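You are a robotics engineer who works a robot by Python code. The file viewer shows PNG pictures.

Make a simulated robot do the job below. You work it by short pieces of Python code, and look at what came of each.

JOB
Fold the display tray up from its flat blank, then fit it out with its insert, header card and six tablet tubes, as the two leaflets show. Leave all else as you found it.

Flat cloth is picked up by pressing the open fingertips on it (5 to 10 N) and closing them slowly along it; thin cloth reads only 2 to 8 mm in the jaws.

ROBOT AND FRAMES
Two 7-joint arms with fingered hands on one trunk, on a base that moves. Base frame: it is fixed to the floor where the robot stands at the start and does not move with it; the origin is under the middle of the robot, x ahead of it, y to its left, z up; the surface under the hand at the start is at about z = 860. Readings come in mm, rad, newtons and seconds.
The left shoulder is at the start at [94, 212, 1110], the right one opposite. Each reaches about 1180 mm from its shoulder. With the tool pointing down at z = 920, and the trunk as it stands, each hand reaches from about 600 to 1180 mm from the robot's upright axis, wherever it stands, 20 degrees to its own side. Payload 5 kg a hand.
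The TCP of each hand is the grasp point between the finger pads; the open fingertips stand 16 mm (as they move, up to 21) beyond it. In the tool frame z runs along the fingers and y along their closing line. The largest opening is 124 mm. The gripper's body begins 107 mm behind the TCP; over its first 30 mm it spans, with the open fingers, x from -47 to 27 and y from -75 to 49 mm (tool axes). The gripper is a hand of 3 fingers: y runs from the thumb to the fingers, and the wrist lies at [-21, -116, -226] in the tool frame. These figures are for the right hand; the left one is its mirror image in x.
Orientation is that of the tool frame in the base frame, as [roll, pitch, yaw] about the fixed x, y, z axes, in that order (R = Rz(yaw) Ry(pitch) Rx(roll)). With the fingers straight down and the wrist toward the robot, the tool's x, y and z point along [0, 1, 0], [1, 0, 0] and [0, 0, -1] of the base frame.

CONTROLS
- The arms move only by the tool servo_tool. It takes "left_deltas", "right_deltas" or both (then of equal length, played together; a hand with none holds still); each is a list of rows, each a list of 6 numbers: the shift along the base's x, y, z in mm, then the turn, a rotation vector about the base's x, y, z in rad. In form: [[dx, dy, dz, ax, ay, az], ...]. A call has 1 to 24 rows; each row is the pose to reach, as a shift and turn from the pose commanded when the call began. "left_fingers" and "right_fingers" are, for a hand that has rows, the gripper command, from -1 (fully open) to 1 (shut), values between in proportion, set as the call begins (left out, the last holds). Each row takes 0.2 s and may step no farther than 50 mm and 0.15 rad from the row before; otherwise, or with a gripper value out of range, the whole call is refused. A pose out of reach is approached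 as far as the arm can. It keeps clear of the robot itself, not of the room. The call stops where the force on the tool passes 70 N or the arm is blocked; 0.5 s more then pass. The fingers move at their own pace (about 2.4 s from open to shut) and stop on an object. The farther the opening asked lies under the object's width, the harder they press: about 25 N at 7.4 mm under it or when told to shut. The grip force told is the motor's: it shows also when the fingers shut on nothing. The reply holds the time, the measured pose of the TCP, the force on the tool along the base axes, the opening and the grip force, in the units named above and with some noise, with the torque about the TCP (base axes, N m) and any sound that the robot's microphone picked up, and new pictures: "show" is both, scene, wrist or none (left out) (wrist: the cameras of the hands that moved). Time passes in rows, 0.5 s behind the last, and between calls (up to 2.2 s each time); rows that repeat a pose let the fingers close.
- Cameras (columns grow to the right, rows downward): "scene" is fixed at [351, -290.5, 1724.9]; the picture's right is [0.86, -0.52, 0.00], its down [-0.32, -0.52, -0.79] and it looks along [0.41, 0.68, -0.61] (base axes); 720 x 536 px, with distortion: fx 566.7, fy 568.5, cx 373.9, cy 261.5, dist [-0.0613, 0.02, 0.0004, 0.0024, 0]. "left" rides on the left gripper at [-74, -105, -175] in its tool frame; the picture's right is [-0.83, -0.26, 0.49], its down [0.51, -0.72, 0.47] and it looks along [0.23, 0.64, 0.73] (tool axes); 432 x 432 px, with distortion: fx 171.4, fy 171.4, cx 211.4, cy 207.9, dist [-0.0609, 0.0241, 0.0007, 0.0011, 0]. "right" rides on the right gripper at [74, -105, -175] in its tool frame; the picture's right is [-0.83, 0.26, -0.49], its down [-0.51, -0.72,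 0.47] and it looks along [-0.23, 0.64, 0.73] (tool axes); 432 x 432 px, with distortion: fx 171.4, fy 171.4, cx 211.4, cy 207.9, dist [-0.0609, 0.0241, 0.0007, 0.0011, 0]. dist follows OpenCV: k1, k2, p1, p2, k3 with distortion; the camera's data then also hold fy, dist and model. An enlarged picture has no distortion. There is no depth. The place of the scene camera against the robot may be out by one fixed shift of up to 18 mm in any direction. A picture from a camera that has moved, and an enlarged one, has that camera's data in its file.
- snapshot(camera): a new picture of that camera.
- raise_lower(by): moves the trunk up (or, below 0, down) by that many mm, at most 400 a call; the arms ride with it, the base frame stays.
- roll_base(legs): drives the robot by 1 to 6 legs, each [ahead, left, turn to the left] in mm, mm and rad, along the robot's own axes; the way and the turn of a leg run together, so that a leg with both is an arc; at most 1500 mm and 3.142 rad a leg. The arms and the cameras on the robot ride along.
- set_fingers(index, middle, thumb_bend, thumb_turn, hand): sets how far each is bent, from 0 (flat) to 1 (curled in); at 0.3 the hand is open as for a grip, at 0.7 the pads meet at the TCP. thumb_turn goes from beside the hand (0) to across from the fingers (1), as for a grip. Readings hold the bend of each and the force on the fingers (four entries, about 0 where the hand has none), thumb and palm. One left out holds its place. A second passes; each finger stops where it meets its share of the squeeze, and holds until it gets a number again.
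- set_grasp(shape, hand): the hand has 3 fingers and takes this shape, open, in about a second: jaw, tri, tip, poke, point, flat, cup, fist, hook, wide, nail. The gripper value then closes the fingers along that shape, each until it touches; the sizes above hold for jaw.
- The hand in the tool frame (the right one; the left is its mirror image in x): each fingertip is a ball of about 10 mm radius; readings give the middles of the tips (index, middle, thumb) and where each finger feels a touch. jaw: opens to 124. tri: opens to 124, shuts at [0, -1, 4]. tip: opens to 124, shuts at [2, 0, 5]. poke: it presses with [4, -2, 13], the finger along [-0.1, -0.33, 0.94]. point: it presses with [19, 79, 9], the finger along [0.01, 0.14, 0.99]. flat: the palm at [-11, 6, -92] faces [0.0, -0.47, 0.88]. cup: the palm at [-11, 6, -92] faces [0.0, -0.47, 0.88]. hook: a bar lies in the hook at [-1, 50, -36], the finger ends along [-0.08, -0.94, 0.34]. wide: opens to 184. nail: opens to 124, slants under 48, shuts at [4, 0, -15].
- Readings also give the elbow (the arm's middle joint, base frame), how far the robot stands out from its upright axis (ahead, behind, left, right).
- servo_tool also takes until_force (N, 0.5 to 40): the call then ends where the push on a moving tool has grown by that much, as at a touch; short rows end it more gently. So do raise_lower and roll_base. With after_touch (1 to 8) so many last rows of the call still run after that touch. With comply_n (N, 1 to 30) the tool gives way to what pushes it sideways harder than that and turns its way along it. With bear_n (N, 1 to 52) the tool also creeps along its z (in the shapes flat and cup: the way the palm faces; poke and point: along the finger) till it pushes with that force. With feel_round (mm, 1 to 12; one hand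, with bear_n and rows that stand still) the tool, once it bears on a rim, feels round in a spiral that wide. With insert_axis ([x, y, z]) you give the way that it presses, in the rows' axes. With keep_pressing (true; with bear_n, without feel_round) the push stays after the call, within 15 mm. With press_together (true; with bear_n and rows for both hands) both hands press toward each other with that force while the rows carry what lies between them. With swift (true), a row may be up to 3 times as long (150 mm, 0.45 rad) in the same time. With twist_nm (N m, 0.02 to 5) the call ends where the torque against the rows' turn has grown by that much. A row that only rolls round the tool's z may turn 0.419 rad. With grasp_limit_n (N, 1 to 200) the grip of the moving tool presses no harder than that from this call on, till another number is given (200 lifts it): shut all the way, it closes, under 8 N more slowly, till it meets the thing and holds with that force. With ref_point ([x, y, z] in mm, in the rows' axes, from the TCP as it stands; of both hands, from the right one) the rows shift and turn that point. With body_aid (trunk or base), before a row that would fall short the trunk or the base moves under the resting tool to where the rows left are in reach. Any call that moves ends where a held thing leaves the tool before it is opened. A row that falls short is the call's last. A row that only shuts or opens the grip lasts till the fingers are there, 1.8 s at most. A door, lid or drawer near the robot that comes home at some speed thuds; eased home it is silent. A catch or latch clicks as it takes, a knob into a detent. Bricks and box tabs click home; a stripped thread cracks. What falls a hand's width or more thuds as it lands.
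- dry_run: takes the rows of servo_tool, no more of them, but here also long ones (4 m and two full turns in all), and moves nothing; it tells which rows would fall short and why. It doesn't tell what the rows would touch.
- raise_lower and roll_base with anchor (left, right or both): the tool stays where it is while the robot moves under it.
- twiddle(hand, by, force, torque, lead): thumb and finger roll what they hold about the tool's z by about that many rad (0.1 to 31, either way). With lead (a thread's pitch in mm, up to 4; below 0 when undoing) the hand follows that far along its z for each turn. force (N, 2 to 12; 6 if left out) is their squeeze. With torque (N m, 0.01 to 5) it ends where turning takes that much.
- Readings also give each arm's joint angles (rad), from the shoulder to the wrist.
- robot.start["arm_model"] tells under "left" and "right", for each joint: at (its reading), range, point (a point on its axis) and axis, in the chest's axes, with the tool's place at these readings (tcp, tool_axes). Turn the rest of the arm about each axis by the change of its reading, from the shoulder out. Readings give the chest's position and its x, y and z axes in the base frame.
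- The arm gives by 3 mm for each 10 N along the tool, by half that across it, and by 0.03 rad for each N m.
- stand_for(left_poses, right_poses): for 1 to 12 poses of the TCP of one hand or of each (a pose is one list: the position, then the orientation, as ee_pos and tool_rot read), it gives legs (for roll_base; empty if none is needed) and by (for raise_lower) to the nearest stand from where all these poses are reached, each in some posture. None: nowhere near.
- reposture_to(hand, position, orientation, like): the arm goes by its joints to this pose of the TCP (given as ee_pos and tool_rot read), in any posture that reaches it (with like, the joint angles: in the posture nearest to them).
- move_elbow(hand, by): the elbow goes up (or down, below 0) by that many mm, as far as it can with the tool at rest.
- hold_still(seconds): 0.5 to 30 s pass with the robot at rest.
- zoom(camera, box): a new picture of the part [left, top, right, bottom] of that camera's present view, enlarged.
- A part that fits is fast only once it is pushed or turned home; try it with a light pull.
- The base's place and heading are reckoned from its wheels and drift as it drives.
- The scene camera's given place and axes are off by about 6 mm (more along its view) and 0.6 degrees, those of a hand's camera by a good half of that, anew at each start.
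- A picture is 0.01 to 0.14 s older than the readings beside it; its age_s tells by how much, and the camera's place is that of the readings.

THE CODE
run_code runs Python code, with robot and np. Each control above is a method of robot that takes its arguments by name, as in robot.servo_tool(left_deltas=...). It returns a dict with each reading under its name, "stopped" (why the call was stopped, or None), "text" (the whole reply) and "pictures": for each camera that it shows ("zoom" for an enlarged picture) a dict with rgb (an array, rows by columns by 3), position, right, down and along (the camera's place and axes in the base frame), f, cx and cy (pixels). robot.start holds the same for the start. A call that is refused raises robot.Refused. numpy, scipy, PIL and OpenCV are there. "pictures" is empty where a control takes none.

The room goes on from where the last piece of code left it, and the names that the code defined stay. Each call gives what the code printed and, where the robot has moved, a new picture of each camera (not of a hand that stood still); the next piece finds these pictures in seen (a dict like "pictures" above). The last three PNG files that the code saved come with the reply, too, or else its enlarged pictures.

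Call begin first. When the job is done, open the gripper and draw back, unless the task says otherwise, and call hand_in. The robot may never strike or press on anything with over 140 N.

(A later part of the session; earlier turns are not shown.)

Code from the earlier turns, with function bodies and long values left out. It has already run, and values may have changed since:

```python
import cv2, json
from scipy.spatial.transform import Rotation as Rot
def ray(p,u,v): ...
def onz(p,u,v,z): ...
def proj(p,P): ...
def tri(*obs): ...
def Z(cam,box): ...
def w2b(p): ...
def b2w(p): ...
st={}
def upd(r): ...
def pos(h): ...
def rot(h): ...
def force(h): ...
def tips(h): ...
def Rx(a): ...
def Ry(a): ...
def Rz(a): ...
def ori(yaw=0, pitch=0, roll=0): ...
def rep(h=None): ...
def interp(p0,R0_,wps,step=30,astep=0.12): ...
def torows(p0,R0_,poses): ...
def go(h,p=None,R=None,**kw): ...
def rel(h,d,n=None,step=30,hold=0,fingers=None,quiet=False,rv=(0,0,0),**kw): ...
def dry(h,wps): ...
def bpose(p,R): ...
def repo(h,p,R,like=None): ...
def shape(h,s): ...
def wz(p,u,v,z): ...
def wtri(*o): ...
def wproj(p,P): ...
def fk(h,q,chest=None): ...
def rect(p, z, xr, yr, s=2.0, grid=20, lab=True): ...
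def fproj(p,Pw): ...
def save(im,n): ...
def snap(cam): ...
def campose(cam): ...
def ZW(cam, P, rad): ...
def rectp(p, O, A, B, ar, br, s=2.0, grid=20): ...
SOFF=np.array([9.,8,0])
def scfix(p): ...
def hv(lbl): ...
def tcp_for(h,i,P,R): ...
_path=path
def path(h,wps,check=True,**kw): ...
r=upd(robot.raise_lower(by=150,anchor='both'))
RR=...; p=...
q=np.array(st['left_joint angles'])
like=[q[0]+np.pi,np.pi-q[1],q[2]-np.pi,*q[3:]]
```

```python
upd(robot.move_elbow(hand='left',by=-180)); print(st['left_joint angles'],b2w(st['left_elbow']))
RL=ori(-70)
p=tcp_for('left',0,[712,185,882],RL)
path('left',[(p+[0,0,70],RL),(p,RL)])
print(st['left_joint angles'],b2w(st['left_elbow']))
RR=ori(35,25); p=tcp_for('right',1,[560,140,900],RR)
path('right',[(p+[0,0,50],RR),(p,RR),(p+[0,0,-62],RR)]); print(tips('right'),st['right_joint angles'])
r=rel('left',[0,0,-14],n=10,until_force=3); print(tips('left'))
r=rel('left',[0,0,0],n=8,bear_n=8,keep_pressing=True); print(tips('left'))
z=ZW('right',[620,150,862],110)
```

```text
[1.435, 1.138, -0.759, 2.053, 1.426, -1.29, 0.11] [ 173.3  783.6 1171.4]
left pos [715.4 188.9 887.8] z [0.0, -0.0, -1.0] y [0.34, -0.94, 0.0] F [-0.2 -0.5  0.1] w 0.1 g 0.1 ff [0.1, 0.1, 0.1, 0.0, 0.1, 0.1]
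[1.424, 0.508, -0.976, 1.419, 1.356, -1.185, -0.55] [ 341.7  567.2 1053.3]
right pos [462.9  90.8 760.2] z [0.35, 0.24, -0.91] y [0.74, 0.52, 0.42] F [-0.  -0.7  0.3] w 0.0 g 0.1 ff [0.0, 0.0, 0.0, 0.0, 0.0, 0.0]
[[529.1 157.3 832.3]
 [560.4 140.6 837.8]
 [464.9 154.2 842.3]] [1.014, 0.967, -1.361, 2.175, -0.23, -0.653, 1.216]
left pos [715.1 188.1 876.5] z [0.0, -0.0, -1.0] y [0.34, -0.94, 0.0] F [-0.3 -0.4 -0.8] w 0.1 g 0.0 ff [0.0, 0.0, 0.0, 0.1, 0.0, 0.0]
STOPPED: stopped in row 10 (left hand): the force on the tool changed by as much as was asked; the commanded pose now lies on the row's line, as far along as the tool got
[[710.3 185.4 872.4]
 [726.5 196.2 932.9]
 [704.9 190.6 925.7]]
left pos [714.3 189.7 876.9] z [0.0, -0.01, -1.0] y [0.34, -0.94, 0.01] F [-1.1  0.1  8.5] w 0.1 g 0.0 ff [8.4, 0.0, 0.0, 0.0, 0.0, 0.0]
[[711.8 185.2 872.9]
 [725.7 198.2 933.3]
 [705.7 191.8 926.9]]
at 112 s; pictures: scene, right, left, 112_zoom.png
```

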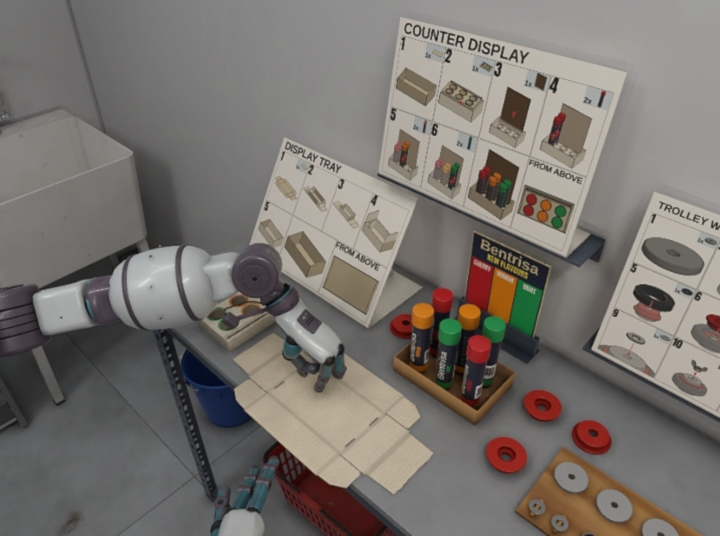

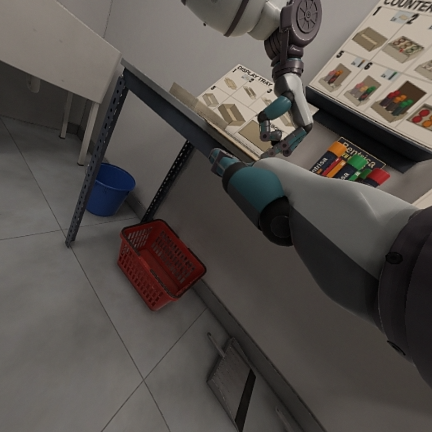

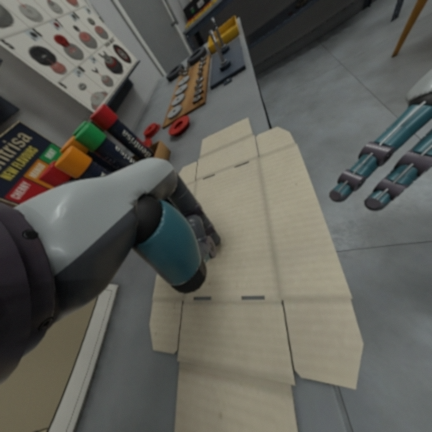

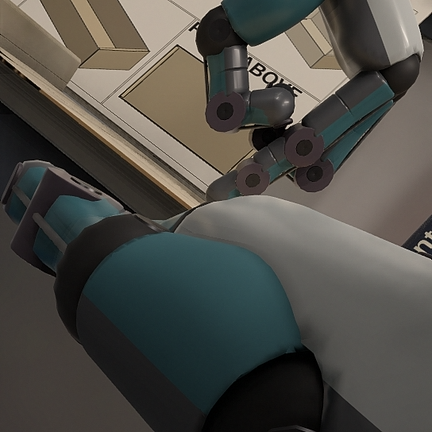

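```python
lib4=r'''
BL=dict(c=[703.,156.5],yaw=0.4,z=861.5,a=59.0,b=100.0,H=56.5,He=58.5,rim=6.,F=54.5)
def panels(ang,B=None):
    B=B or BL;a,b,H=B['a'],B['b'],B['H'];out={}
    Rb=B.get('R',Rz(B['yaw']));O=np.array([*B['c'],B['z']])
    out['base']=np.array([[-a,-b,0],[a,-b,0],[a,b,0],[-a,b,0.]])
    for sn,s in(('N',-1),('F',1)):
        t=np.radians(ang.get(sn,0));d=np.array([s*np.cos(t),0,np.sin(t)]);n=np.array([-s*np.sin(t),0,np.cos(t)]);o=np.array([s*a,0,0.]);y=np.array([0,1.,0])
        out[sn]=np.array([o-b*y,o+b*y,o+b*y+H*d,o-b*y+H*d])
        for en,e in(('L',1),('R',-1)):
            u=np.radians(ang.get(sn+en,0));w=e*y*np.cos(u)+n*np.sin(u);q=o+e*b*y
            out[sn+en]=np.array([q+2*d,q+2*d+50*w,q+6*d+54*w,q+39*d+54*w,q+53*d+29*w,q+55*d])
    for en,e in(('L',1),('R',-1)):
        x=np.array([1.,0,0]);o=np.array([0,e*b,0.]);t=np.radians(ang.get(en,0));d=np.array([0,e*np.cos(t),np.sin(t)])
        o2=o+B['He']*d;out[en]=np.array([o-(a+.5)*x,o+(a+.5)*x,o2+(a+.5)*x,o2-(a+.5)*x])
        f=np.radians(ang.get(en+'f',0));t1=t+f/2;o3=o2+B['rim']*np.array([0,e*np.cos(t1),np.sin(t1)]);t2=t+f;o4=o3+B['F']*np.array([0,e*np.cos(t2),np.sin(t2)])
        out[en+'f']=np.array([o3-56*x,o3+56*x,o4+53*x,o4-53*x])
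    return {k:O+v@Rb.T for k,v in out.items()}
def over(p,ang,B=None,only=None,col=(255,0,255),im=None,sc=1):
    if im is None:
        im=np.ascontiguousarray(p['rgb']).copy()
        if sc!=1: im=cv2.resize(im,None,fx=sc,fy=sc,interpolation=cv2.INTER_CUBIC)
    for k,v in panels(ang,B).items():
        if only and k not in only: continue
        v=np.vstack([v,v[:1]]);P=np.vstack([np.linspace(v[i],v[i+1],8) for i in range(len(v)-1)])
        uv=(fproj(p,P)+.5)*sc-.5;cv2.polylines(im,[np.round(np.clip(uv,-5000,5000)*16).astype(np.int32)],False,col,1,cv2.LINE_AA,4)
    return im
def tippath(h,i,pts,R=None,**kw):
    R=rot(h) if R is None else R
    return path(h,[(tcp_for(h,i,P,R),R) for P in pts],**kw)
'''
open('lib4.py','w').write(lib4); exec(lib4)
def arcN(th,rho=42,off=11,Y=140,X0=644): 
    t=np.radians(th); return [X0-rho*np.cos(t)-off*np.sin(t),Y,861+rho*np.sin(t)-off*np.cos(t)]
tippath('right',1,[[600,140,836]],RR,step=10,until_force=4); print(tips('right')[1])
ims=[]
for th in (0,15,30,45):
    tippath('right',1,[arcN(th)],RR,step=3); 
    print(th,tips('right')[1],force('left'))
z1=ZW('left',[620,170,880],170); ims.append(over(z1,{'N':45},only=['base','N','NL','NR','L','R']))
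tippath('right',1,[arcN(30),arcN(15),[598,140,845]],RR,step=5)
z2=ZW('left',[620,170,880],170); ims.append(over(z2,{'N':20},only=['base','N','NL','NR','L','R']))
save(cv2.resize(np.hstack(ims),None,fx=1.6,fy=1.6,interpolation=cv2.INTER_CUBIC),'a')
```

```text
right pos [503.7  91.1 758.4] z [0.35, 0.24, -0.91] y [0.74, 0.52, 0.42] F [-0.2  0.1 -0.3] w 0.0 g 0.0 ff [0.1, 0.0, 0.0, 0.1, 0.0, 0.0]
[601.2 140.9 836. ]
right pos [503.9  89.2 771. ] z [0.35, 0.24, -0.91] y [0.74, 0.52, 0.42] F [ 0.6  0.2 -0.7] w 0.0 g 0.1 ff [0.1, 0.7, 0.0, 0.0, 0.1, 0.0]
0 [602.4 139.4 847.7] [-0.3 -1.8  8.6]
right pos [503.1  90.4 784. ] z [0.34, 0.24, -0.91] y [0.75, 0.52, 0.41] F [-0.1  0.  -1.4] w 0.0 g 0.0 ff [0.0, 2.3, 0.0, 0.0, 0.0, 0.0]
15 [601.2 139.9 858.5] [-0.2 -1.2  8.1]
right pos [503.   90.7 796.9] z [0.34, 0.24, -0.91] y [0.74, 0.52, 0.42] F [-0.8  0.1 -3.2] w 0.0 g 0.1 ff [0.1, 3.4, 0.0, 0.0, 0.1, 0.1]
30 [600.6 141.3 872.4] [-1.7  1.1 10.5]
right pos [509.   87.9 807.7] z [0.35, 0.24, -0.91] y [0.74, 0.52, 0.42] F [-0.3 -1.  -3.9] w 0.0 g 0.1 ff [0.1, 3.2, 0.0, 0.0, 0.0, 0.0]
45 [605.3 137.1 884.8] [-0.4  2.8 10.4]
right pos [501.3  91.2 768.9] z [0.36, 0.24, -0.9] y [0.74, 0.52, 0.43] F [-0.5  0.4 -0.3] w 0.0 g 0.0 ff [0.0, 0.1, 0.1, 0.0, 0.0, 0.0]
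at 123 s; pictures: scene, right, a.png
```

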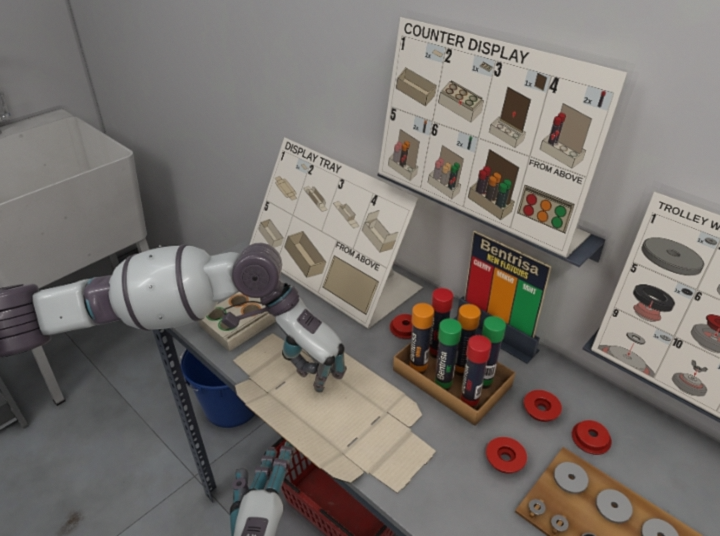

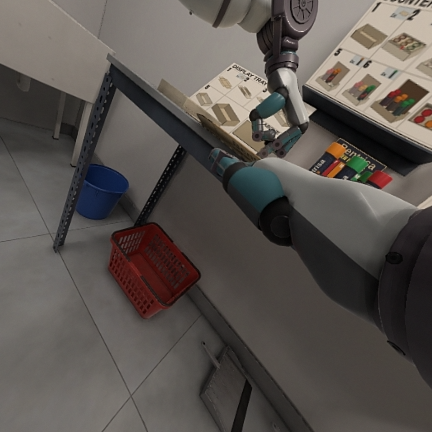

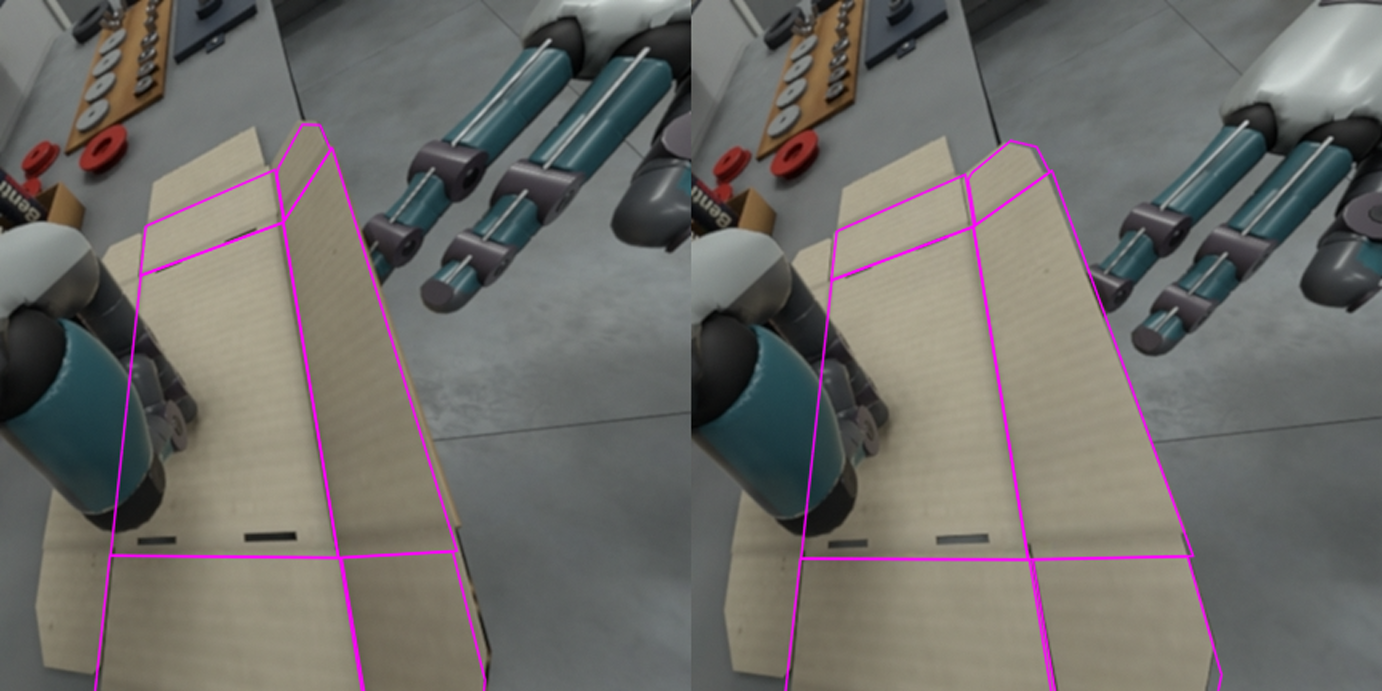

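```python
rel('left',[0,0,25],quiet=True)
RL=ori(-80)
tippath('left',0,[[786,175,895],[786,175,880]],RL)
r=rel('left',[0,0,-14],n=10,until_force=3,quiet=True)
r=rel('left',[0,0,0],n=8,bear_n=13,keep_pressing=True); print(tips('left')[0],st['left_joint angles'])
def arcB(ph,Y=145):
    t=np.radians(ph); return [762-161.2*np.cos(t)+4*np.sin(t),Y,861+161.2*np.sin(t)+4*np.cos(t)]
tippath('right',1,[arcB(-3),arcB(0),arcB(10),arcB(20),arcB(30)],RR,step=8); print(tips('right')[1]); rep('left')
```

```text
left pos [791.7 179.  886.4] z [-0.0, 0.0, -1.0] y [0.17, -0.98, -0.0] F [ 0.5 -0.3  0.4] w 0.1 g 0.0 ff [0.0, 0.0, 0.1, 0.0, 0.0, 0.0]
left pos [791.3 178.9 876.2] z [-0.0, -0.0, -1.0] y [0.17, -0.99, 0.0] F [ 1.  -1.8 12.5] w 0.1 g 0.0 ff [12.6, 0.1, 0.0, 0.1, 0.0, 0.0]
[786.5 177.4 871.6] [1.527, 0.316, -0.956, 0.983, 1.471, -1.271, -0.958]
right pos [526.8  95.3 868.9] z [0.35, 0.25, -0.9] y [0.74, 0.52, 0.43] F [-0.6 -0.1 -1.2] w 0.0 g 0.0 ff [0.1, 1.0, 0.0, 0.0, 0.0, 0.0]
[623.2 146.4 947.2]
left pos [791.7 180.8 876.8] z [-0.0, -0.0, -1.0] y [0.17, -0.99, 0.0] F [-2.2 -0.4 14.7] w 0.1 g 0.1 ff [14.7, 0.1, 0.1, 0.0, 0.1, 0.1]
at 134 s; pictures: scene, right, left
```

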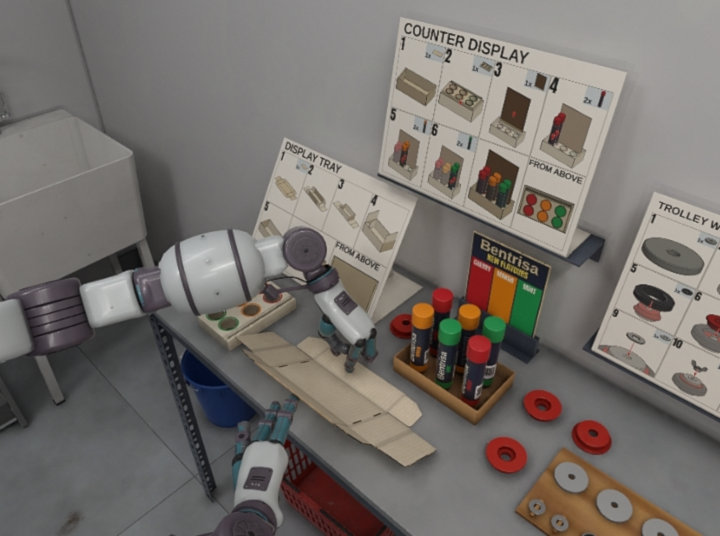

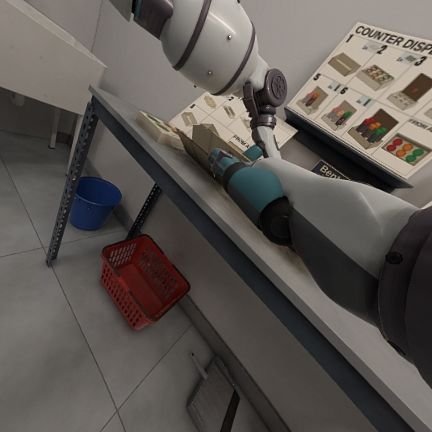

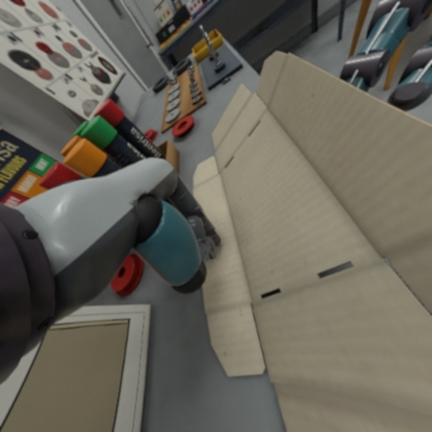

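```python
tippath('right',1,[arcB(40),arcB(50),arcB(58)],RR,step=7); rep('left')
a=snap('scene')['rgb']; b=snap('left')['rgb']
tippath('right',1,[arcB(50),arcB(40),arcB(33)],RR,step=7); rep('left')
rel('left',[0,0,70],step=12)
tippath('right',1,[arcB(25),arcB(15),arcB(5),arcB(0),[596,145,850]],RR,step=7)
save(np.hstack([a[:432],b]),'a')
```

```text
right pos [583.   94.9 922. ] z [0.35, 0.24, -0.91] y [0.75, 0.52, 0.42] F [-0.7  0.1  0.5] w 0.0 g 0.1 ff [0.1, 0.8, 0.0, 0.0, 0.0, 0.0]
left pos [791.2 181.6 877.7] z [-0.0, -0.0, -1.0] y [0.17, -0.99, 0.0] F [-1.6  2.4 15.4] w 0.1 g 0.0 ff [14.8, 0.0, 0.0, 0.0, 0.0, 0.0]
right pos [533.   96.2 880. ] z [0.35, 0.24, -0.91] y [0.74, 0.52, 0.42] F [-0.4  0.3  0.8] w 0.0 g 0.1 ff [0.1, 0.2, 0.0, 0.1, 0.1, 0.0]
left pos [791.4 181.6 877.7] z [-0.0, -0.0, -1.0] y [0.17, -0.99, 0.0] F [-2.6  1.5 14.8] w 0.1 g 0.0 ff [14.8, 0.0, 0.0, 0.0, 0.0, 0.0]
left pos [793.6 182.4 938.4] z [-0.0, 0.0, -1.0] y [0.17, -0.99, -0.0] F [-0.2  0.4 -1.3] w 0.1 g 0.0 ff [0.0, 0.0, 0.0, 0.0, 0.1, 0.0]
right pos [495.6  94.6 775. ] z [0.34, 0.24, -0.91] y [0.74, 0.52, 0.42] F [ 0.3  0.7 -0.5] w 0.0 g 0.1 ff [0.0, 0.0, 0.1, 0.0, 0.0, 0.0]
at 147 s; pictures: scene, right, left, a.png
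```

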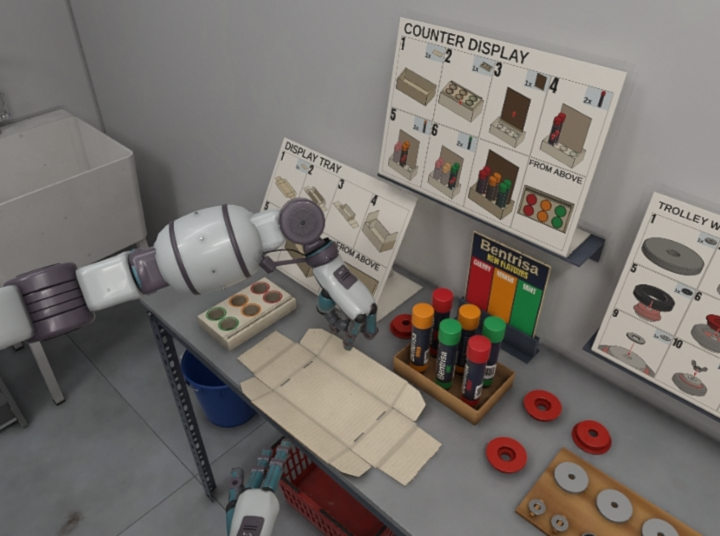

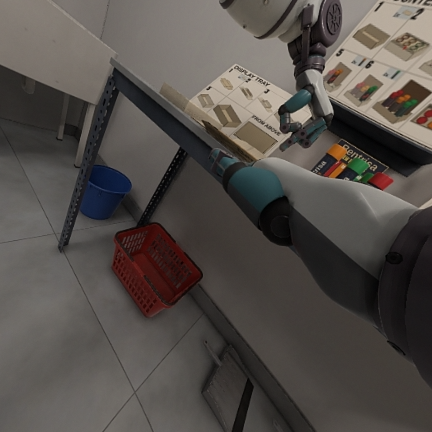

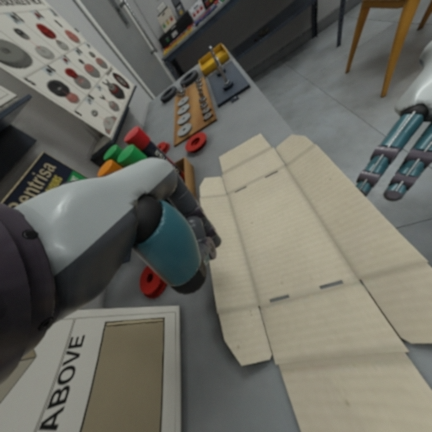

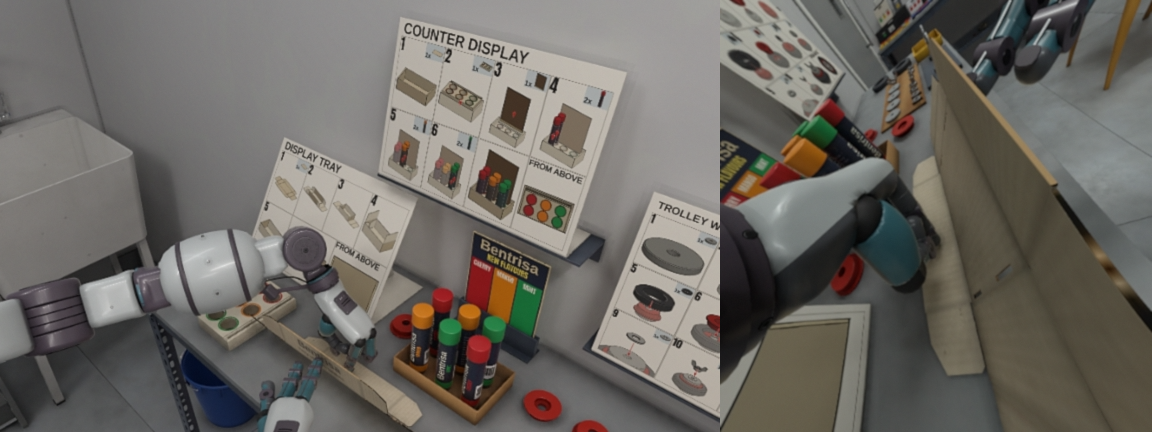

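```python
zl=ZW('left',[700,165,870],230)
zs=scfix(ZW('scene',[695,150,870],170))
save(rect(zl,862,(570,850),(-70,380),s=2),'a')
save(rect(zs,862,(570,850),(-70,380),s=2),'b')
```

```text
at 147 s; pictures: a.png, b.png
```

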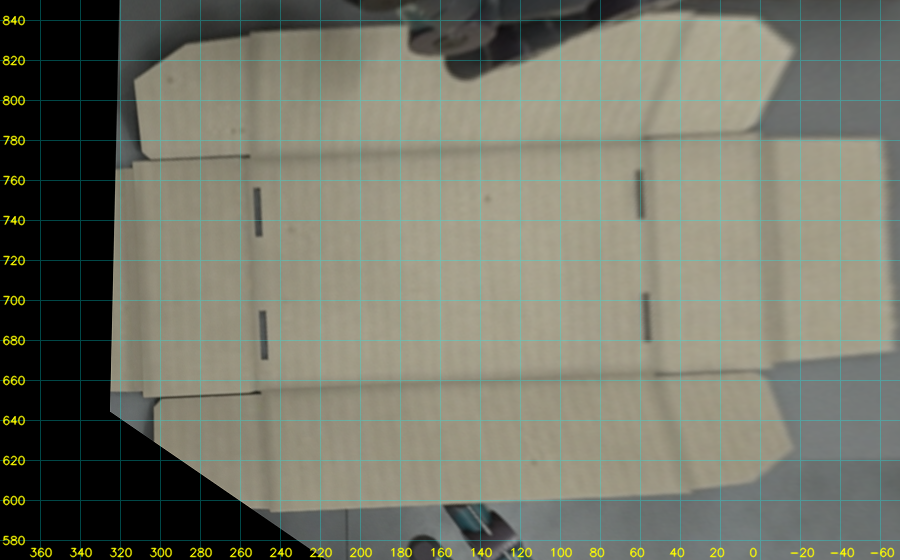

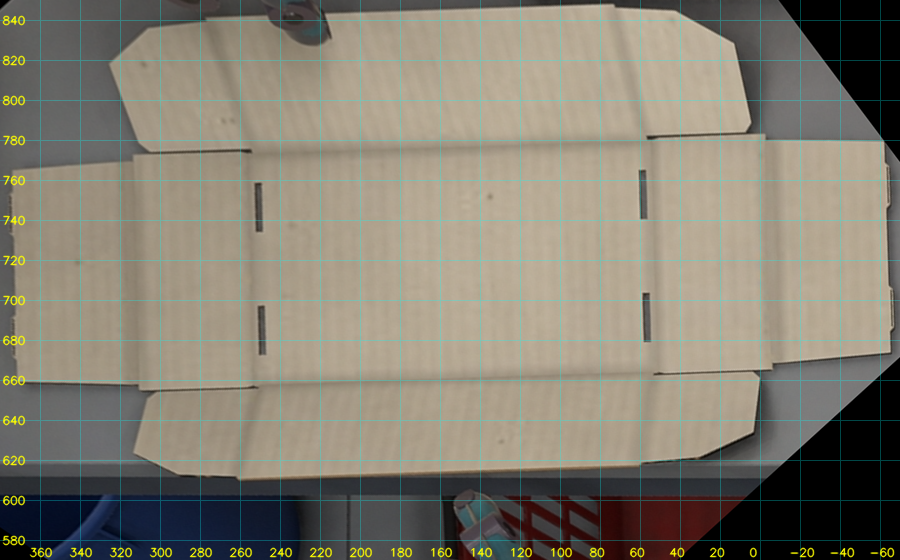

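```python
def scfix(p):
    q=dict(p);Rr=Rz(0.8);piv=w2b([720,55,862.])
    q['position']=piv+Rr@(np.array(p['position'])+w2b(SOFF)-piv)
    for k in('right','down','along'): q[k]=Rr@np.array(p[k])
    return q
BL.update(c=[717.7,153.5],yaw=2.7)
def bw(v,u,z=0.): return np.array([*BL['c'],861.])+Rz(BL['yaw'])@np.array([v,u,z])
def hold(h,P,R,F=13,i=0):
    tippath(h,i,[[P[0],P[1],max(tips(h)[i][2],900)],[P[0],P[1],880]],R,quiet=True,step=20)
    rel(h,[0,0,-14],n=10,until_force=3,quiet=True)
    rel(h,[0,0,0],n=7,bear_n=F,keep_pressing=True); print(tips(h)[i])
def arcW(s,th,rho=45,off=11,u=0):
    t=np.radians(th); return bw(s*(59+rho*np.cos(t)+off*np.sin(t)),u,rho*np.sin(t)-off*np.cos(t))
RL=ori(-85)
tippath('left',0,[[780,175,945],[716,153,935]],RL,quiet=True)
hold('left',bw(-2,0),RL)
tippath('right',1,[[600,148,855],arcW(-1,21,55),arcW(-1,35,49)]+[arcW(-1,t,45) for t in (50,65,80,95,110)],RR,step=5)
rep('left')
z1=ZW('left',bw(-50,20,20),170)
tippath('right',1,[arcW(-1,t,45) for t in (95,80,65)]+[arcW(-1,65,45)+[-25,0,0]],RR,step=6)
z2=ZW('left',bw(-50,20,20),170)
on=['base','N','NL','NR']
save(cv2.resize(np.hstack([over(z1,{'N':110},only=on),over(z2,{'N':85},only=on)]),None,fx=1.5,fy=1.5,interpolation=cv2.INTER_CUBIC),'a')
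```

```text
left pos [721.1 156.7 875.7] z [0.0, -0.0, -1.0] y [0.09, -1.0, 0.0] F [-0.9 -3.4 11.1] w 0.1 g 0.1 ff [10.8, 0.0, 0.1, 0.1, 0.1, 0.1]
[717.4 155.4 871.8]
right pos [567.3 101.1 829.9] z [0.35, 0.24, -0.9] y [0.74, 0.52, 0.43] F [-1.9 -0.1  0.6] w 0.0 g 0.1 ff [0.0, 1.8, 0.1, 0.1, 0.1, 0.0]
left pos [722.7 158.4 876.6] z [0.01, -0.0, -1.0] y [0.09, -1.0, 0.0] F [ 0.1 -0.  14. ] w 0.1 g 0.1 ff [13.2, 0.0, 0.1, 0.0, 0.1, 0.0]
right pos [505.8 100.7 814.8] z [0.36, 0.25, -0.9] y [0.73, 0.52, 0.44] F [-6.2 -1.   1.9] w 0.0 g 0.1 ff [0.0, 6.6, 0.0, 0.1, 0.0, 0.1]
at 163 s; pictures: scene, right, left, a.png
```

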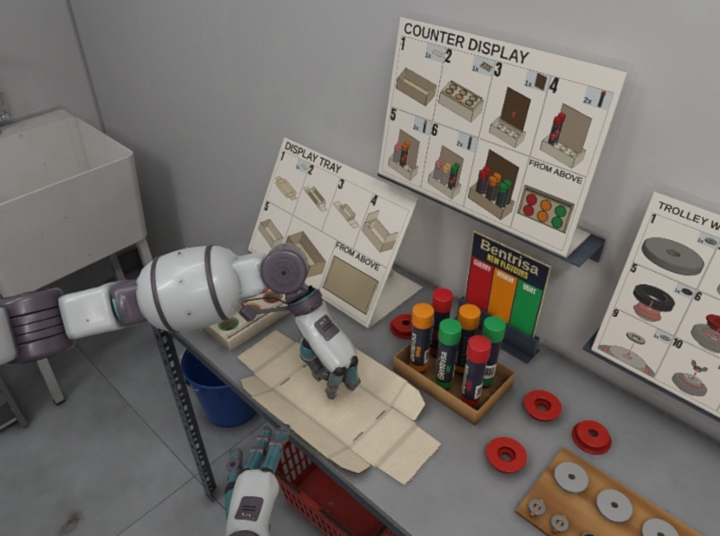

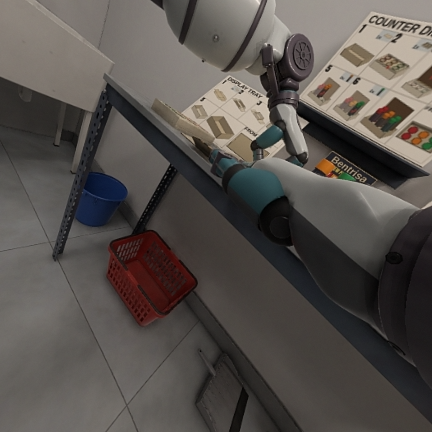

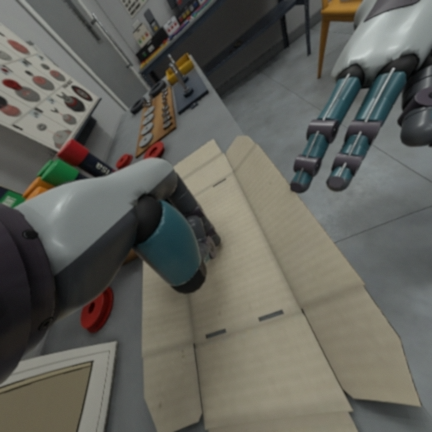

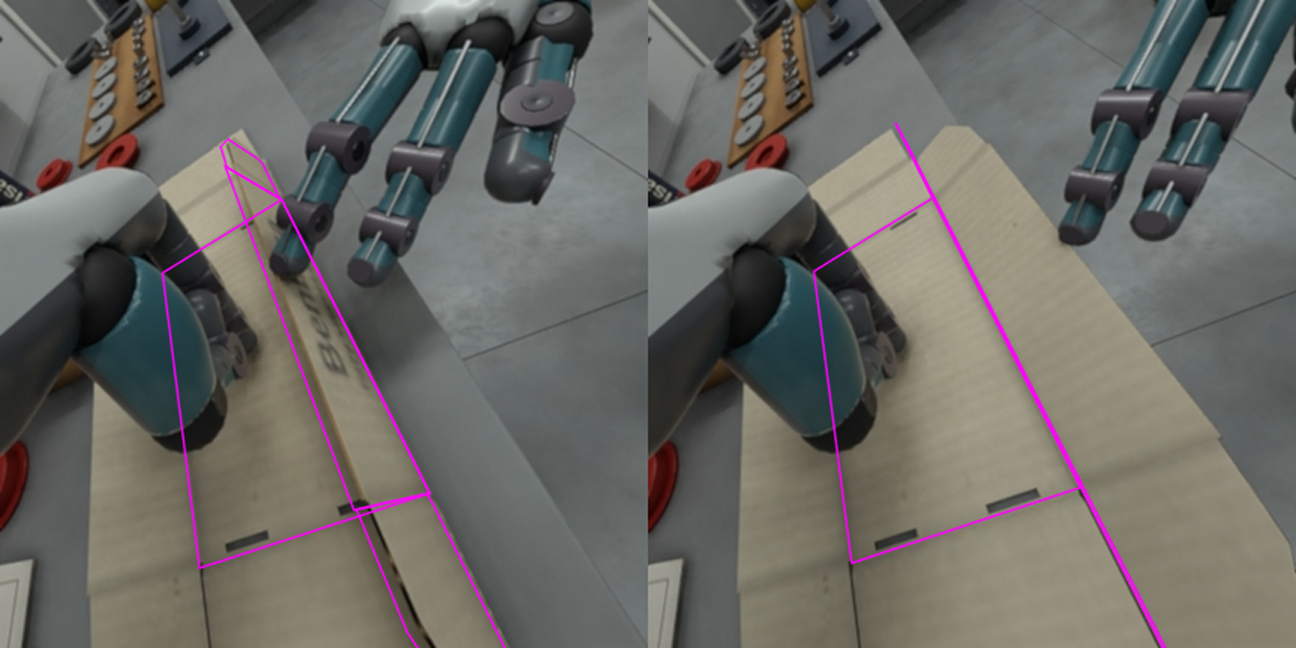

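```python
print(tips('right'))
z1=ZW('left',bw(-80,0,20),110)
rel('right',[-12,0,0],step=3)
z2=ZW('left',bw(-80,0,20),110)
def multi(z,key,angs,B=None,sc=1.5):
    im=cv2.resize(z['rgb'],None,fx=sc,fy=sc,interpolation=cv2.INTER_CUBIC)
    for a,c in zip(angs,[(255,0,0),(0,255,0),(0,100,255),(255,255,0),(255,0,255)]): over(z,{key:a},B,only=[key],col=c,im=im,sc=sc)
    return im
save(np.hstack([multi(z1,'N',[20,35,50]),multi(z2,'N',[20,35,50])]),'a')
```

```text
[[571.4 165.5 884.5]
 [595.8 147.5 879.3]
 [505.7 163.5 897.4]]
right pos [496.  100.9 811.4] z [0.34, 0.24, -0.91] y [0.74, 0.52, 0.42] F [-1.2 -0.8  0.1] w 0.0 g 0.0 ff [0.0, 0.0, 0.0, 0.0, 0.1, 0.0]
at 166 s; pictures: scene, right, a.png
```

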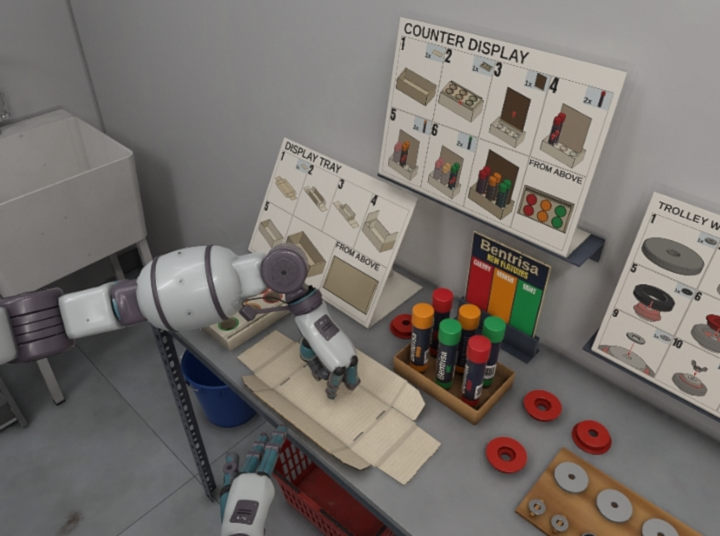

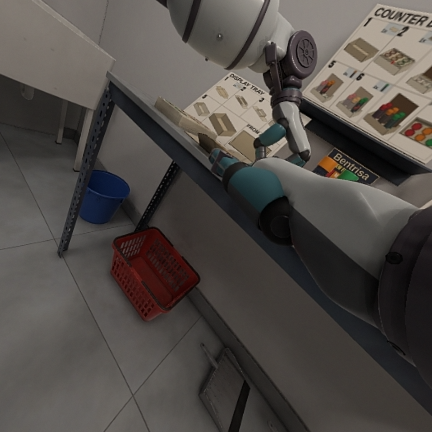

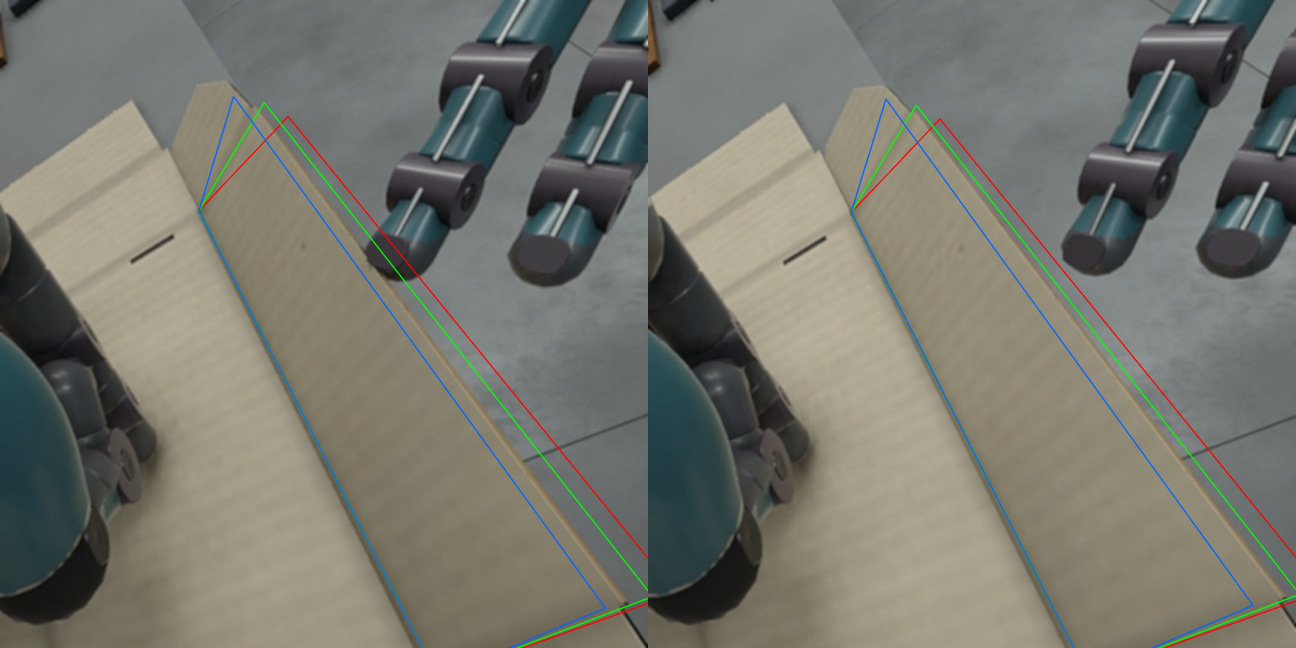

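```python
TIP={'right':np.array([-14.8,131.1,-24.5]),'left':np.array([-3.5,1.0,4.2])}
def tcp_for(h,i,P,R): return np.array(P,float)-R@TIP[h]
print(st['right_fingertips'],st['right_bend'])
rel('left',[0,0,15],quiet=True)
hold('left',bw(22,0),RL,F=15)
tippath('right',1,[[595,148,878],arcW(-1,38,47)],RR,step=5,quiet=True)
for t in (60,80,100,120,140,155):
    tippath('right',1,[arcW(-1,t-10,42),arcW(-1,t,42)],RR,step=4,quiet=True); print(t,tips('right')[1]-arcW(-1,t,42),force('right'),st['right_finger forces'][:2])
z1=ZW('left',bw(-50,0,20),120)
for i in range(4):
    upd(robot.hold_still(seconds=3)); print(force('right'),st['right_finger forces'][:2])
for t in (140,125,110,95,80,65):
    tippath('right',1,[arcW(-1,t,42)],RR,step=4,quiet=True); print(t,tips('right')[1]-arcW(-1,t,42),force('right'),st['right_finger forces'][:2])
z2=ZW('left',bw(-50,0,20),120)
save(np.hstack([multi(z1,'N',[140,155,170]),multi(z2,'N',[60,75,90])]),'a')
```

```text
[[14.5, 112.4, -22.6], [-15.1, 131.1, -23.9], [51.0, 69.1, -58.3]] [0.03, 0.0, 0.7, 0.0]
left pos [741.6 158.6 877. ] z [-0.0, -0.01, -1.0] y [0.08, -1.0, 0.01] F [-0.4 -3.  13.3] w 0.1 g 0.0 ff [13.2, 0.1, 0.0, 0.0, 0.0, 0.1]
[736.  157.2 872.9]
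60 [-0.7  0.5 -2. ] [-1.9  0.  -1.4] [0.0, 1.7]
80 [ 1.3 -0.6  5.8] [-2.  -0.1 -1.5] [0.0, 1.8]
100 [-0.5 -0.2 -0.8] [-1.6  0.3  1.1] [0.0, 1.8]
120 [ 1.8  1.1 -0.6] [-2.2 -0.7  0.2] [0.1, 2.1]
140 [-2.3 -0.9  2.2] [-3.3  0.1  0.8] [0.0, 3.1]
155 [-3.9 -0.1  7.3] [-10.1  -1.4   4.4] [0.0, 10.0]
[-8.8 -0.6  7.3] [0.1, 11.0]
[-8.5 -1.2  7.3] [0.0, 11.1]
[-8.6  0.3  7.2] [0.1, 10.8]
[-7.2 -0.5  6.9] [0.0, 10.1]
140 [ 3.  -2.3 -1. ] [-3.   3.3  7.2] [0.0, 7.1]
125 [  1.8  -7.3 -11.2] [-0.4 -0.5  2.3] [0.0, 1.9]
110 [ 1.   2.9 -2. ] [-0.1  0.1 -0.1] [0.0, 0.4]
95 [ 1.7  0.7 -0.4] [0.3 0.2 0.3] [0.1, 0.1]
80 [-1.6  0.4 -2.8] [ 0.4 -0.8  0.2] [0.0, 0.0]
65 [ 2.4 -0.7 -0.1] [ 0.1 -0.4 -0.6] [0.0, 0.0]
at 203 s; pictures: scene, right, left, a.png
```

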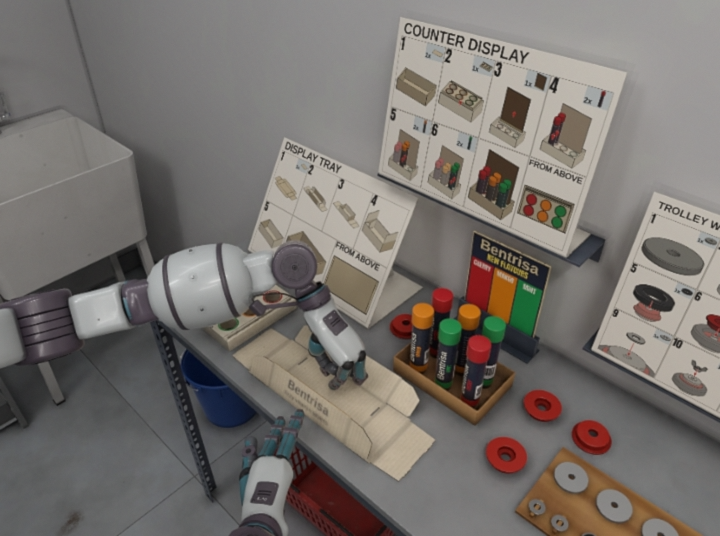

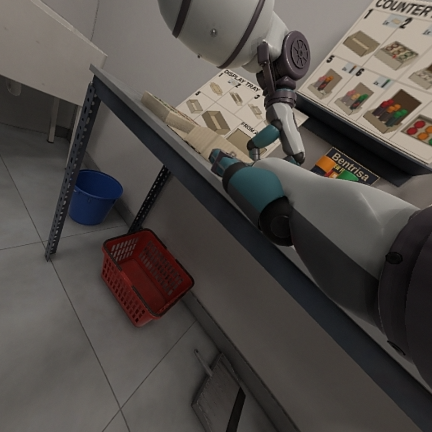

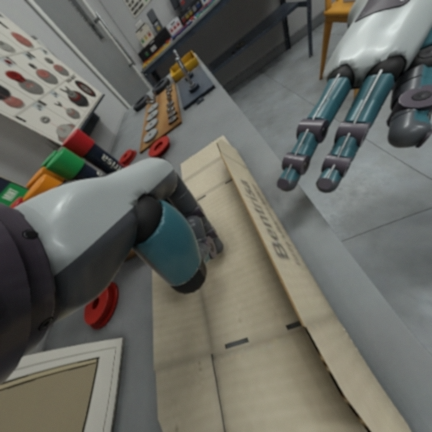

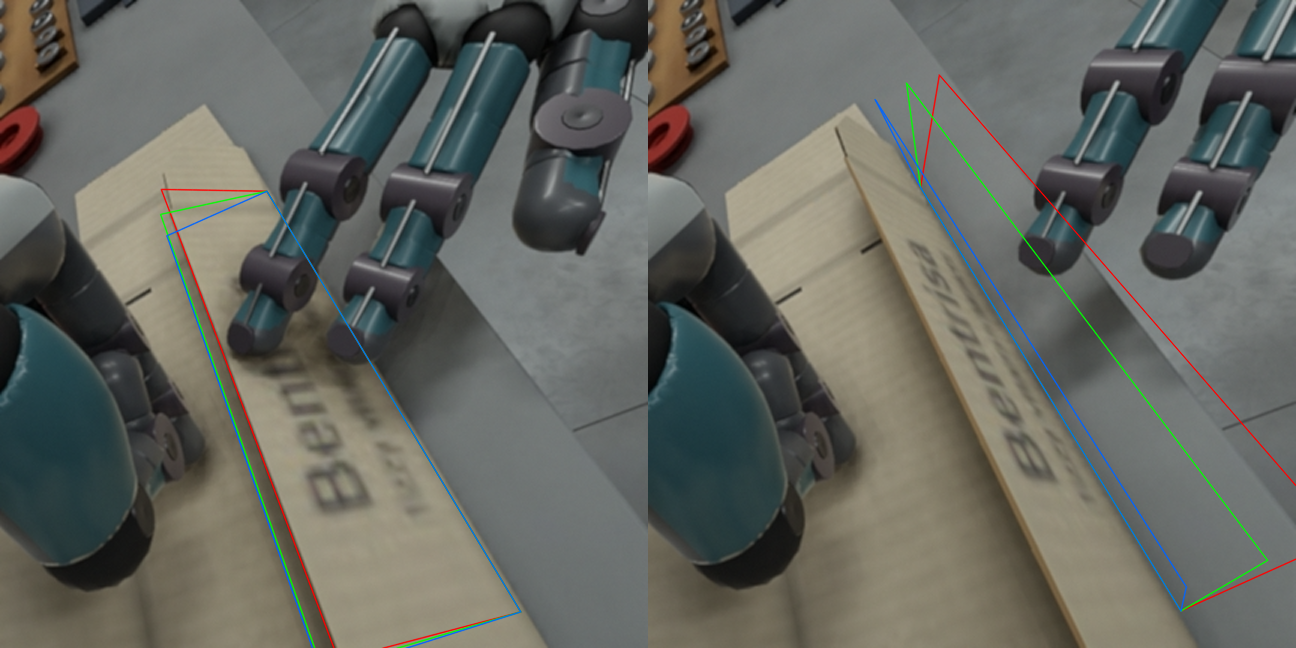

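```python
lib5=r'''
CMD={'left':None,'right':None}
def sync(h): CMD[h]=(pos(h),rot(h))
def cmd(h):
    if CMD[h] is None: sync(h)
    return CMD[h]
def dry(h,wps):
    p0,Q0=cmd(h)
    r=robot.dry_run(**{h+'_deltas':torows(p0,Q0,[(np.array(p,float),Q0 if R is None else R) for p,R in wps])})
    return r['text']
def path(h,wps,step=30,astep=0.12,fingers=None,quiet=False,check=True,hold=0,**kw):
    if check:
        t=dry(h,wps[:24] if len(wps)<=24 else wps[::int(np.ceil(len(wps)/23))]+[wps[-1]])
        if 'every row is in reach' not in t:
            print('NOT MOVED:',t); raise RuntimeError('out of reach')
    p0,Q0=cmd(h)
    ps=interp(p0,Q0,wps,step,astep); ps+=[ps[-1]]*hold
    r=None
    while ps:
        ch,ps=ps[:24],ps[24:]
        a={h+'_deltas':torows(p0,Q0,ch)}
        if fingers is not None: a[h+'_fingers']=fingers
        r=upd(robot.servo_tool(**a,**kw))
        if r['stopped'] or 'bear_n' in kw: CMD[h]=None; break
        p0,Q0=CMD[h]=ch[-1]
    if not quiet: rep(h)
    else: noise()
    return r
def noise():
    if st.get('stopped') and 'as much as was asked' not in st['stopped']: print('STOPPED:',st['stopped'])
    for l in st.get('text','').split('\n'):
        if any(s in l.lower() for s in('sound','click','thud','heard','crack','short')): print('   >>',l)
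def go(h,p=None,R=None,**kw): return path(h,[(cmd(h)[0] if p is None else p,R)],**kw)
def rel(h,d,n=None,step=30,hold=0,fingers=None,quiet=False,rv=(0,0,0),**kw):
    d=np.array(d,float); rv=np.array(rv,float); n=n or max(1,int(np.ceil(max(np.linalg.norm(d)/step,np.linalg.norm(rv)/0.12))))
    rows=[[float(x) for x in np.r_[w2b(d*min(i,n)/n),w2b(rv*min(i,n)/n)]] for i in range(1,n+1+hold)]
    a={h+'_deltas':rows}
    if fingers is not None: a[h+'_fingers']=fingers
    r=upd(robot.servo_tool(**a,**kw))
    if r['stopped'] or 'bear_n' in kw or 'ref_point' in kw or 'comply_n' in kw or CMD[h] is None: CMD[h]=None
    else: CMD[h]=(CMD[h][0]+d,Rot.from_rotvec(rv).as_matrix()@CMD[h][1])
    if not quiet: rep(h)
    else: noise()
    return r
def tippath(h,pts,R=None,**kw):
    R=cmd(h)[1] if R is None else R
    return path(h,[(np.array(P,float)-R@TIP[h],R) for P in pts],**kw)
def tip(h): return pos(h)+rot(h)@TIP[h]
def hold(h,P,R,F=13):
    tippath(h,[[P[0],P[1],max(tip(h)[2],895)],[P[0],P[1],879]],R,quiet=True,step=20)
    rel(h,[0,0,-14],n=10,until_force=3,quiet=True)
    rel(h,[0,0,0],n=7,bear_n=F,keep_pressing=True,quiet=True); print('hold',h,tip(h),force(h))
def up(h,dz=40,**kw):
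    rel(h,[0,0,dz],quiet=True,step=kw.pop('step',20),**kw); sync(h)
def fitpts(obs,free,ang,B=None):
    # obs: (pic,panel,corner index,u,v)
    from scipy.optimize import least_squares
    B=dict(B or BL);ang=dict(ang)
    def setx(x):
        for k,v in zip(free,x):
            if k=='cx':B['c']=[v,B['c'][1]]
            elif k=='cy':B['c']=[B['c'][0],v]
            elif k in B:B[k]=v
            else:ang[k]=v
    x0=[B['c'][0] if k=='cx' else B['c'][1] if k=='cy' else B[k] if k in B else ang.get(k,0) for k in free]
    def f(x):
        setx(x);P=panels(ang,B);return np.concatenate([fproj(p,P[k][i])[0]-[u,v] for p,k,i,u,v in obs])
    s=least_squares(f,x0);setx(s.x);print(dict(zip(free,np.round(s.x,1).tolist())),'res',np.round(s.fun,0));return ang,B
'''
open('lib5.py','w').write(lib5); exec(lib5)
sync('right')
zs=scfix(ZW('scene',bw(0,0,20),150))
zl=ZW('left',bw(-20,20,20),170)
ANG={'N':118,'F':28}
on=['base','N','F','NL','NR','FL','FR','R','Rf']
save(np.hstack([over(zs,ANG,only=on,sc=1.2),over(zl,ANG,only=on,sc=1.5)]),'a')
```

```text
at 203 s; pictures: a.png
```

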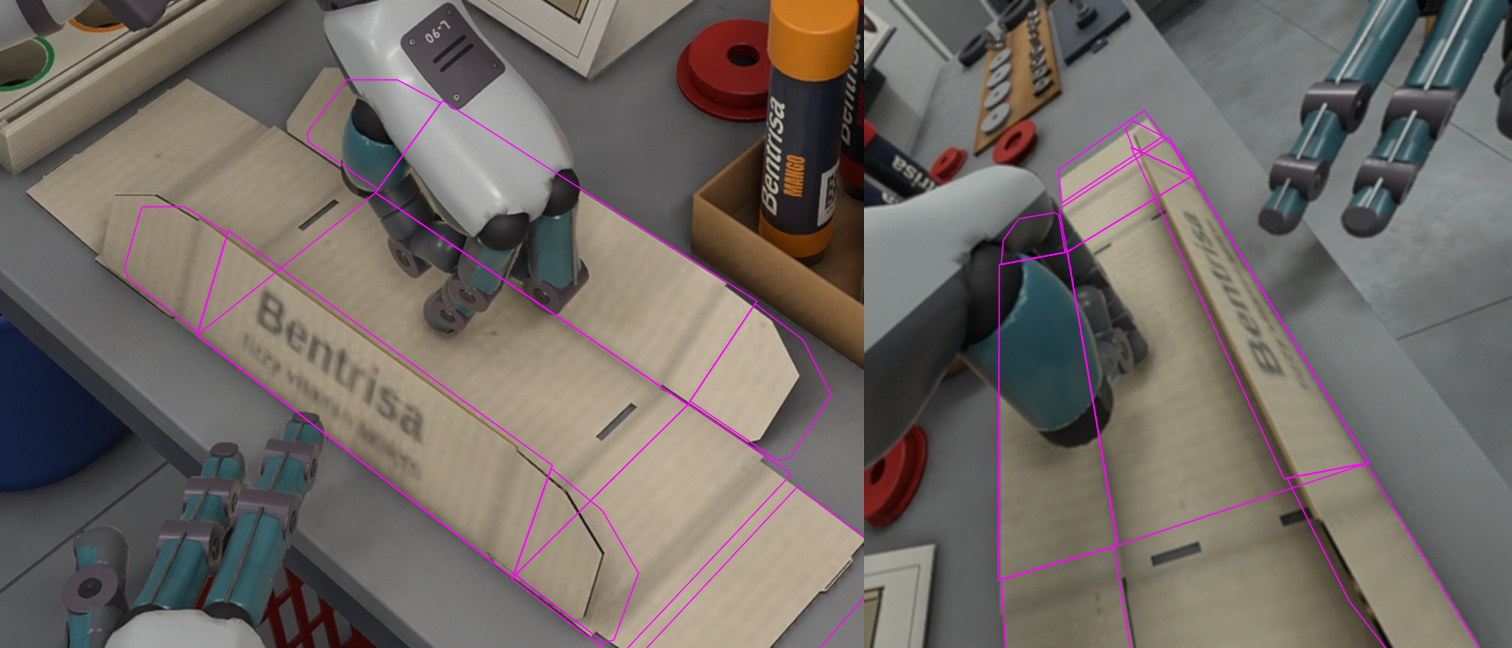

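```python
def px(p,k,i,u,v,sc,ox=0,oy=0): return (p,k,i,(u-ox+.5)/sc-.5,(v-oy+.5)/sc-.5)
ANG,B=fitpts([px(zs,'base',1,663,386,1.2),px(zs,'base',0,488,555,1.2),px(zs,'N',3,517,447,1.2),px(zs,'F',3,727,282,1.2),px(zl,'base',2,1124,578,1.5,864),px(zl,'N',2,1317,515,1.5,864)],['cx','cy','yaw','N','F'],ANG); BL.update(B)
up('left',90)
path('left',[([790,260,990],ori(-80))],quiet=True)
tippath('right',[[580,120,900],[580,40,1010]],quiet=True)
go('right',[600,0,990],ori(50,0),quiet=True)
shape('right','jaw'); shape('right','poke'); upd(robot.hold_still(seconds=1.0)); print(st['right_fingertips'],st['right_bend'])
TIP['right']=np.array(st['right_fingertips'][0])
for yaw in (70,80,90):
    R=ori(yaw); print(yaw,dry('right',[(bw(-5,-40,100)-R@TIP['right'],R),(bw(-5,-40,10)-R@TIP['right'],R)]))
```

```text
{'cx': 716.9, 'cy': 166.8, 'yaw': 3.1, 'N': 113.6, 'F': 54.5} res [1. 1. 2. 3. 5. 3. 5. 2. 1. 3. 4. 7.]
[[5.6, 0.7, 3.9], [-13.1, -3.8, -56.4], [9.5, -5.4, -48.7]] [0.71, 0.93, 1.0, 1.0]
70 every row is in reach
right fingertips at the last pose, as now bent (base frame): [[648.0, 325.0, 871.0], [666.0, 319.0, 932.0], [644.0, 319.0, 924.0]]
80 every row is in reach
right fingertips at the last pose, as now bent (base frame): [[648.0, 325.0, 871.0], [667.0, 322.0, 932.0], [645.0, 318.0, 924.0]]
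90 every row is in reach
right fingertips at the last pose, as now bent (base frame): [[648.0, 325.0, 871.0], [667.0, 325.0, 932.0], [646.0, 318.0, 924.0]]
at 214 s; pictures: scene, right, left
```

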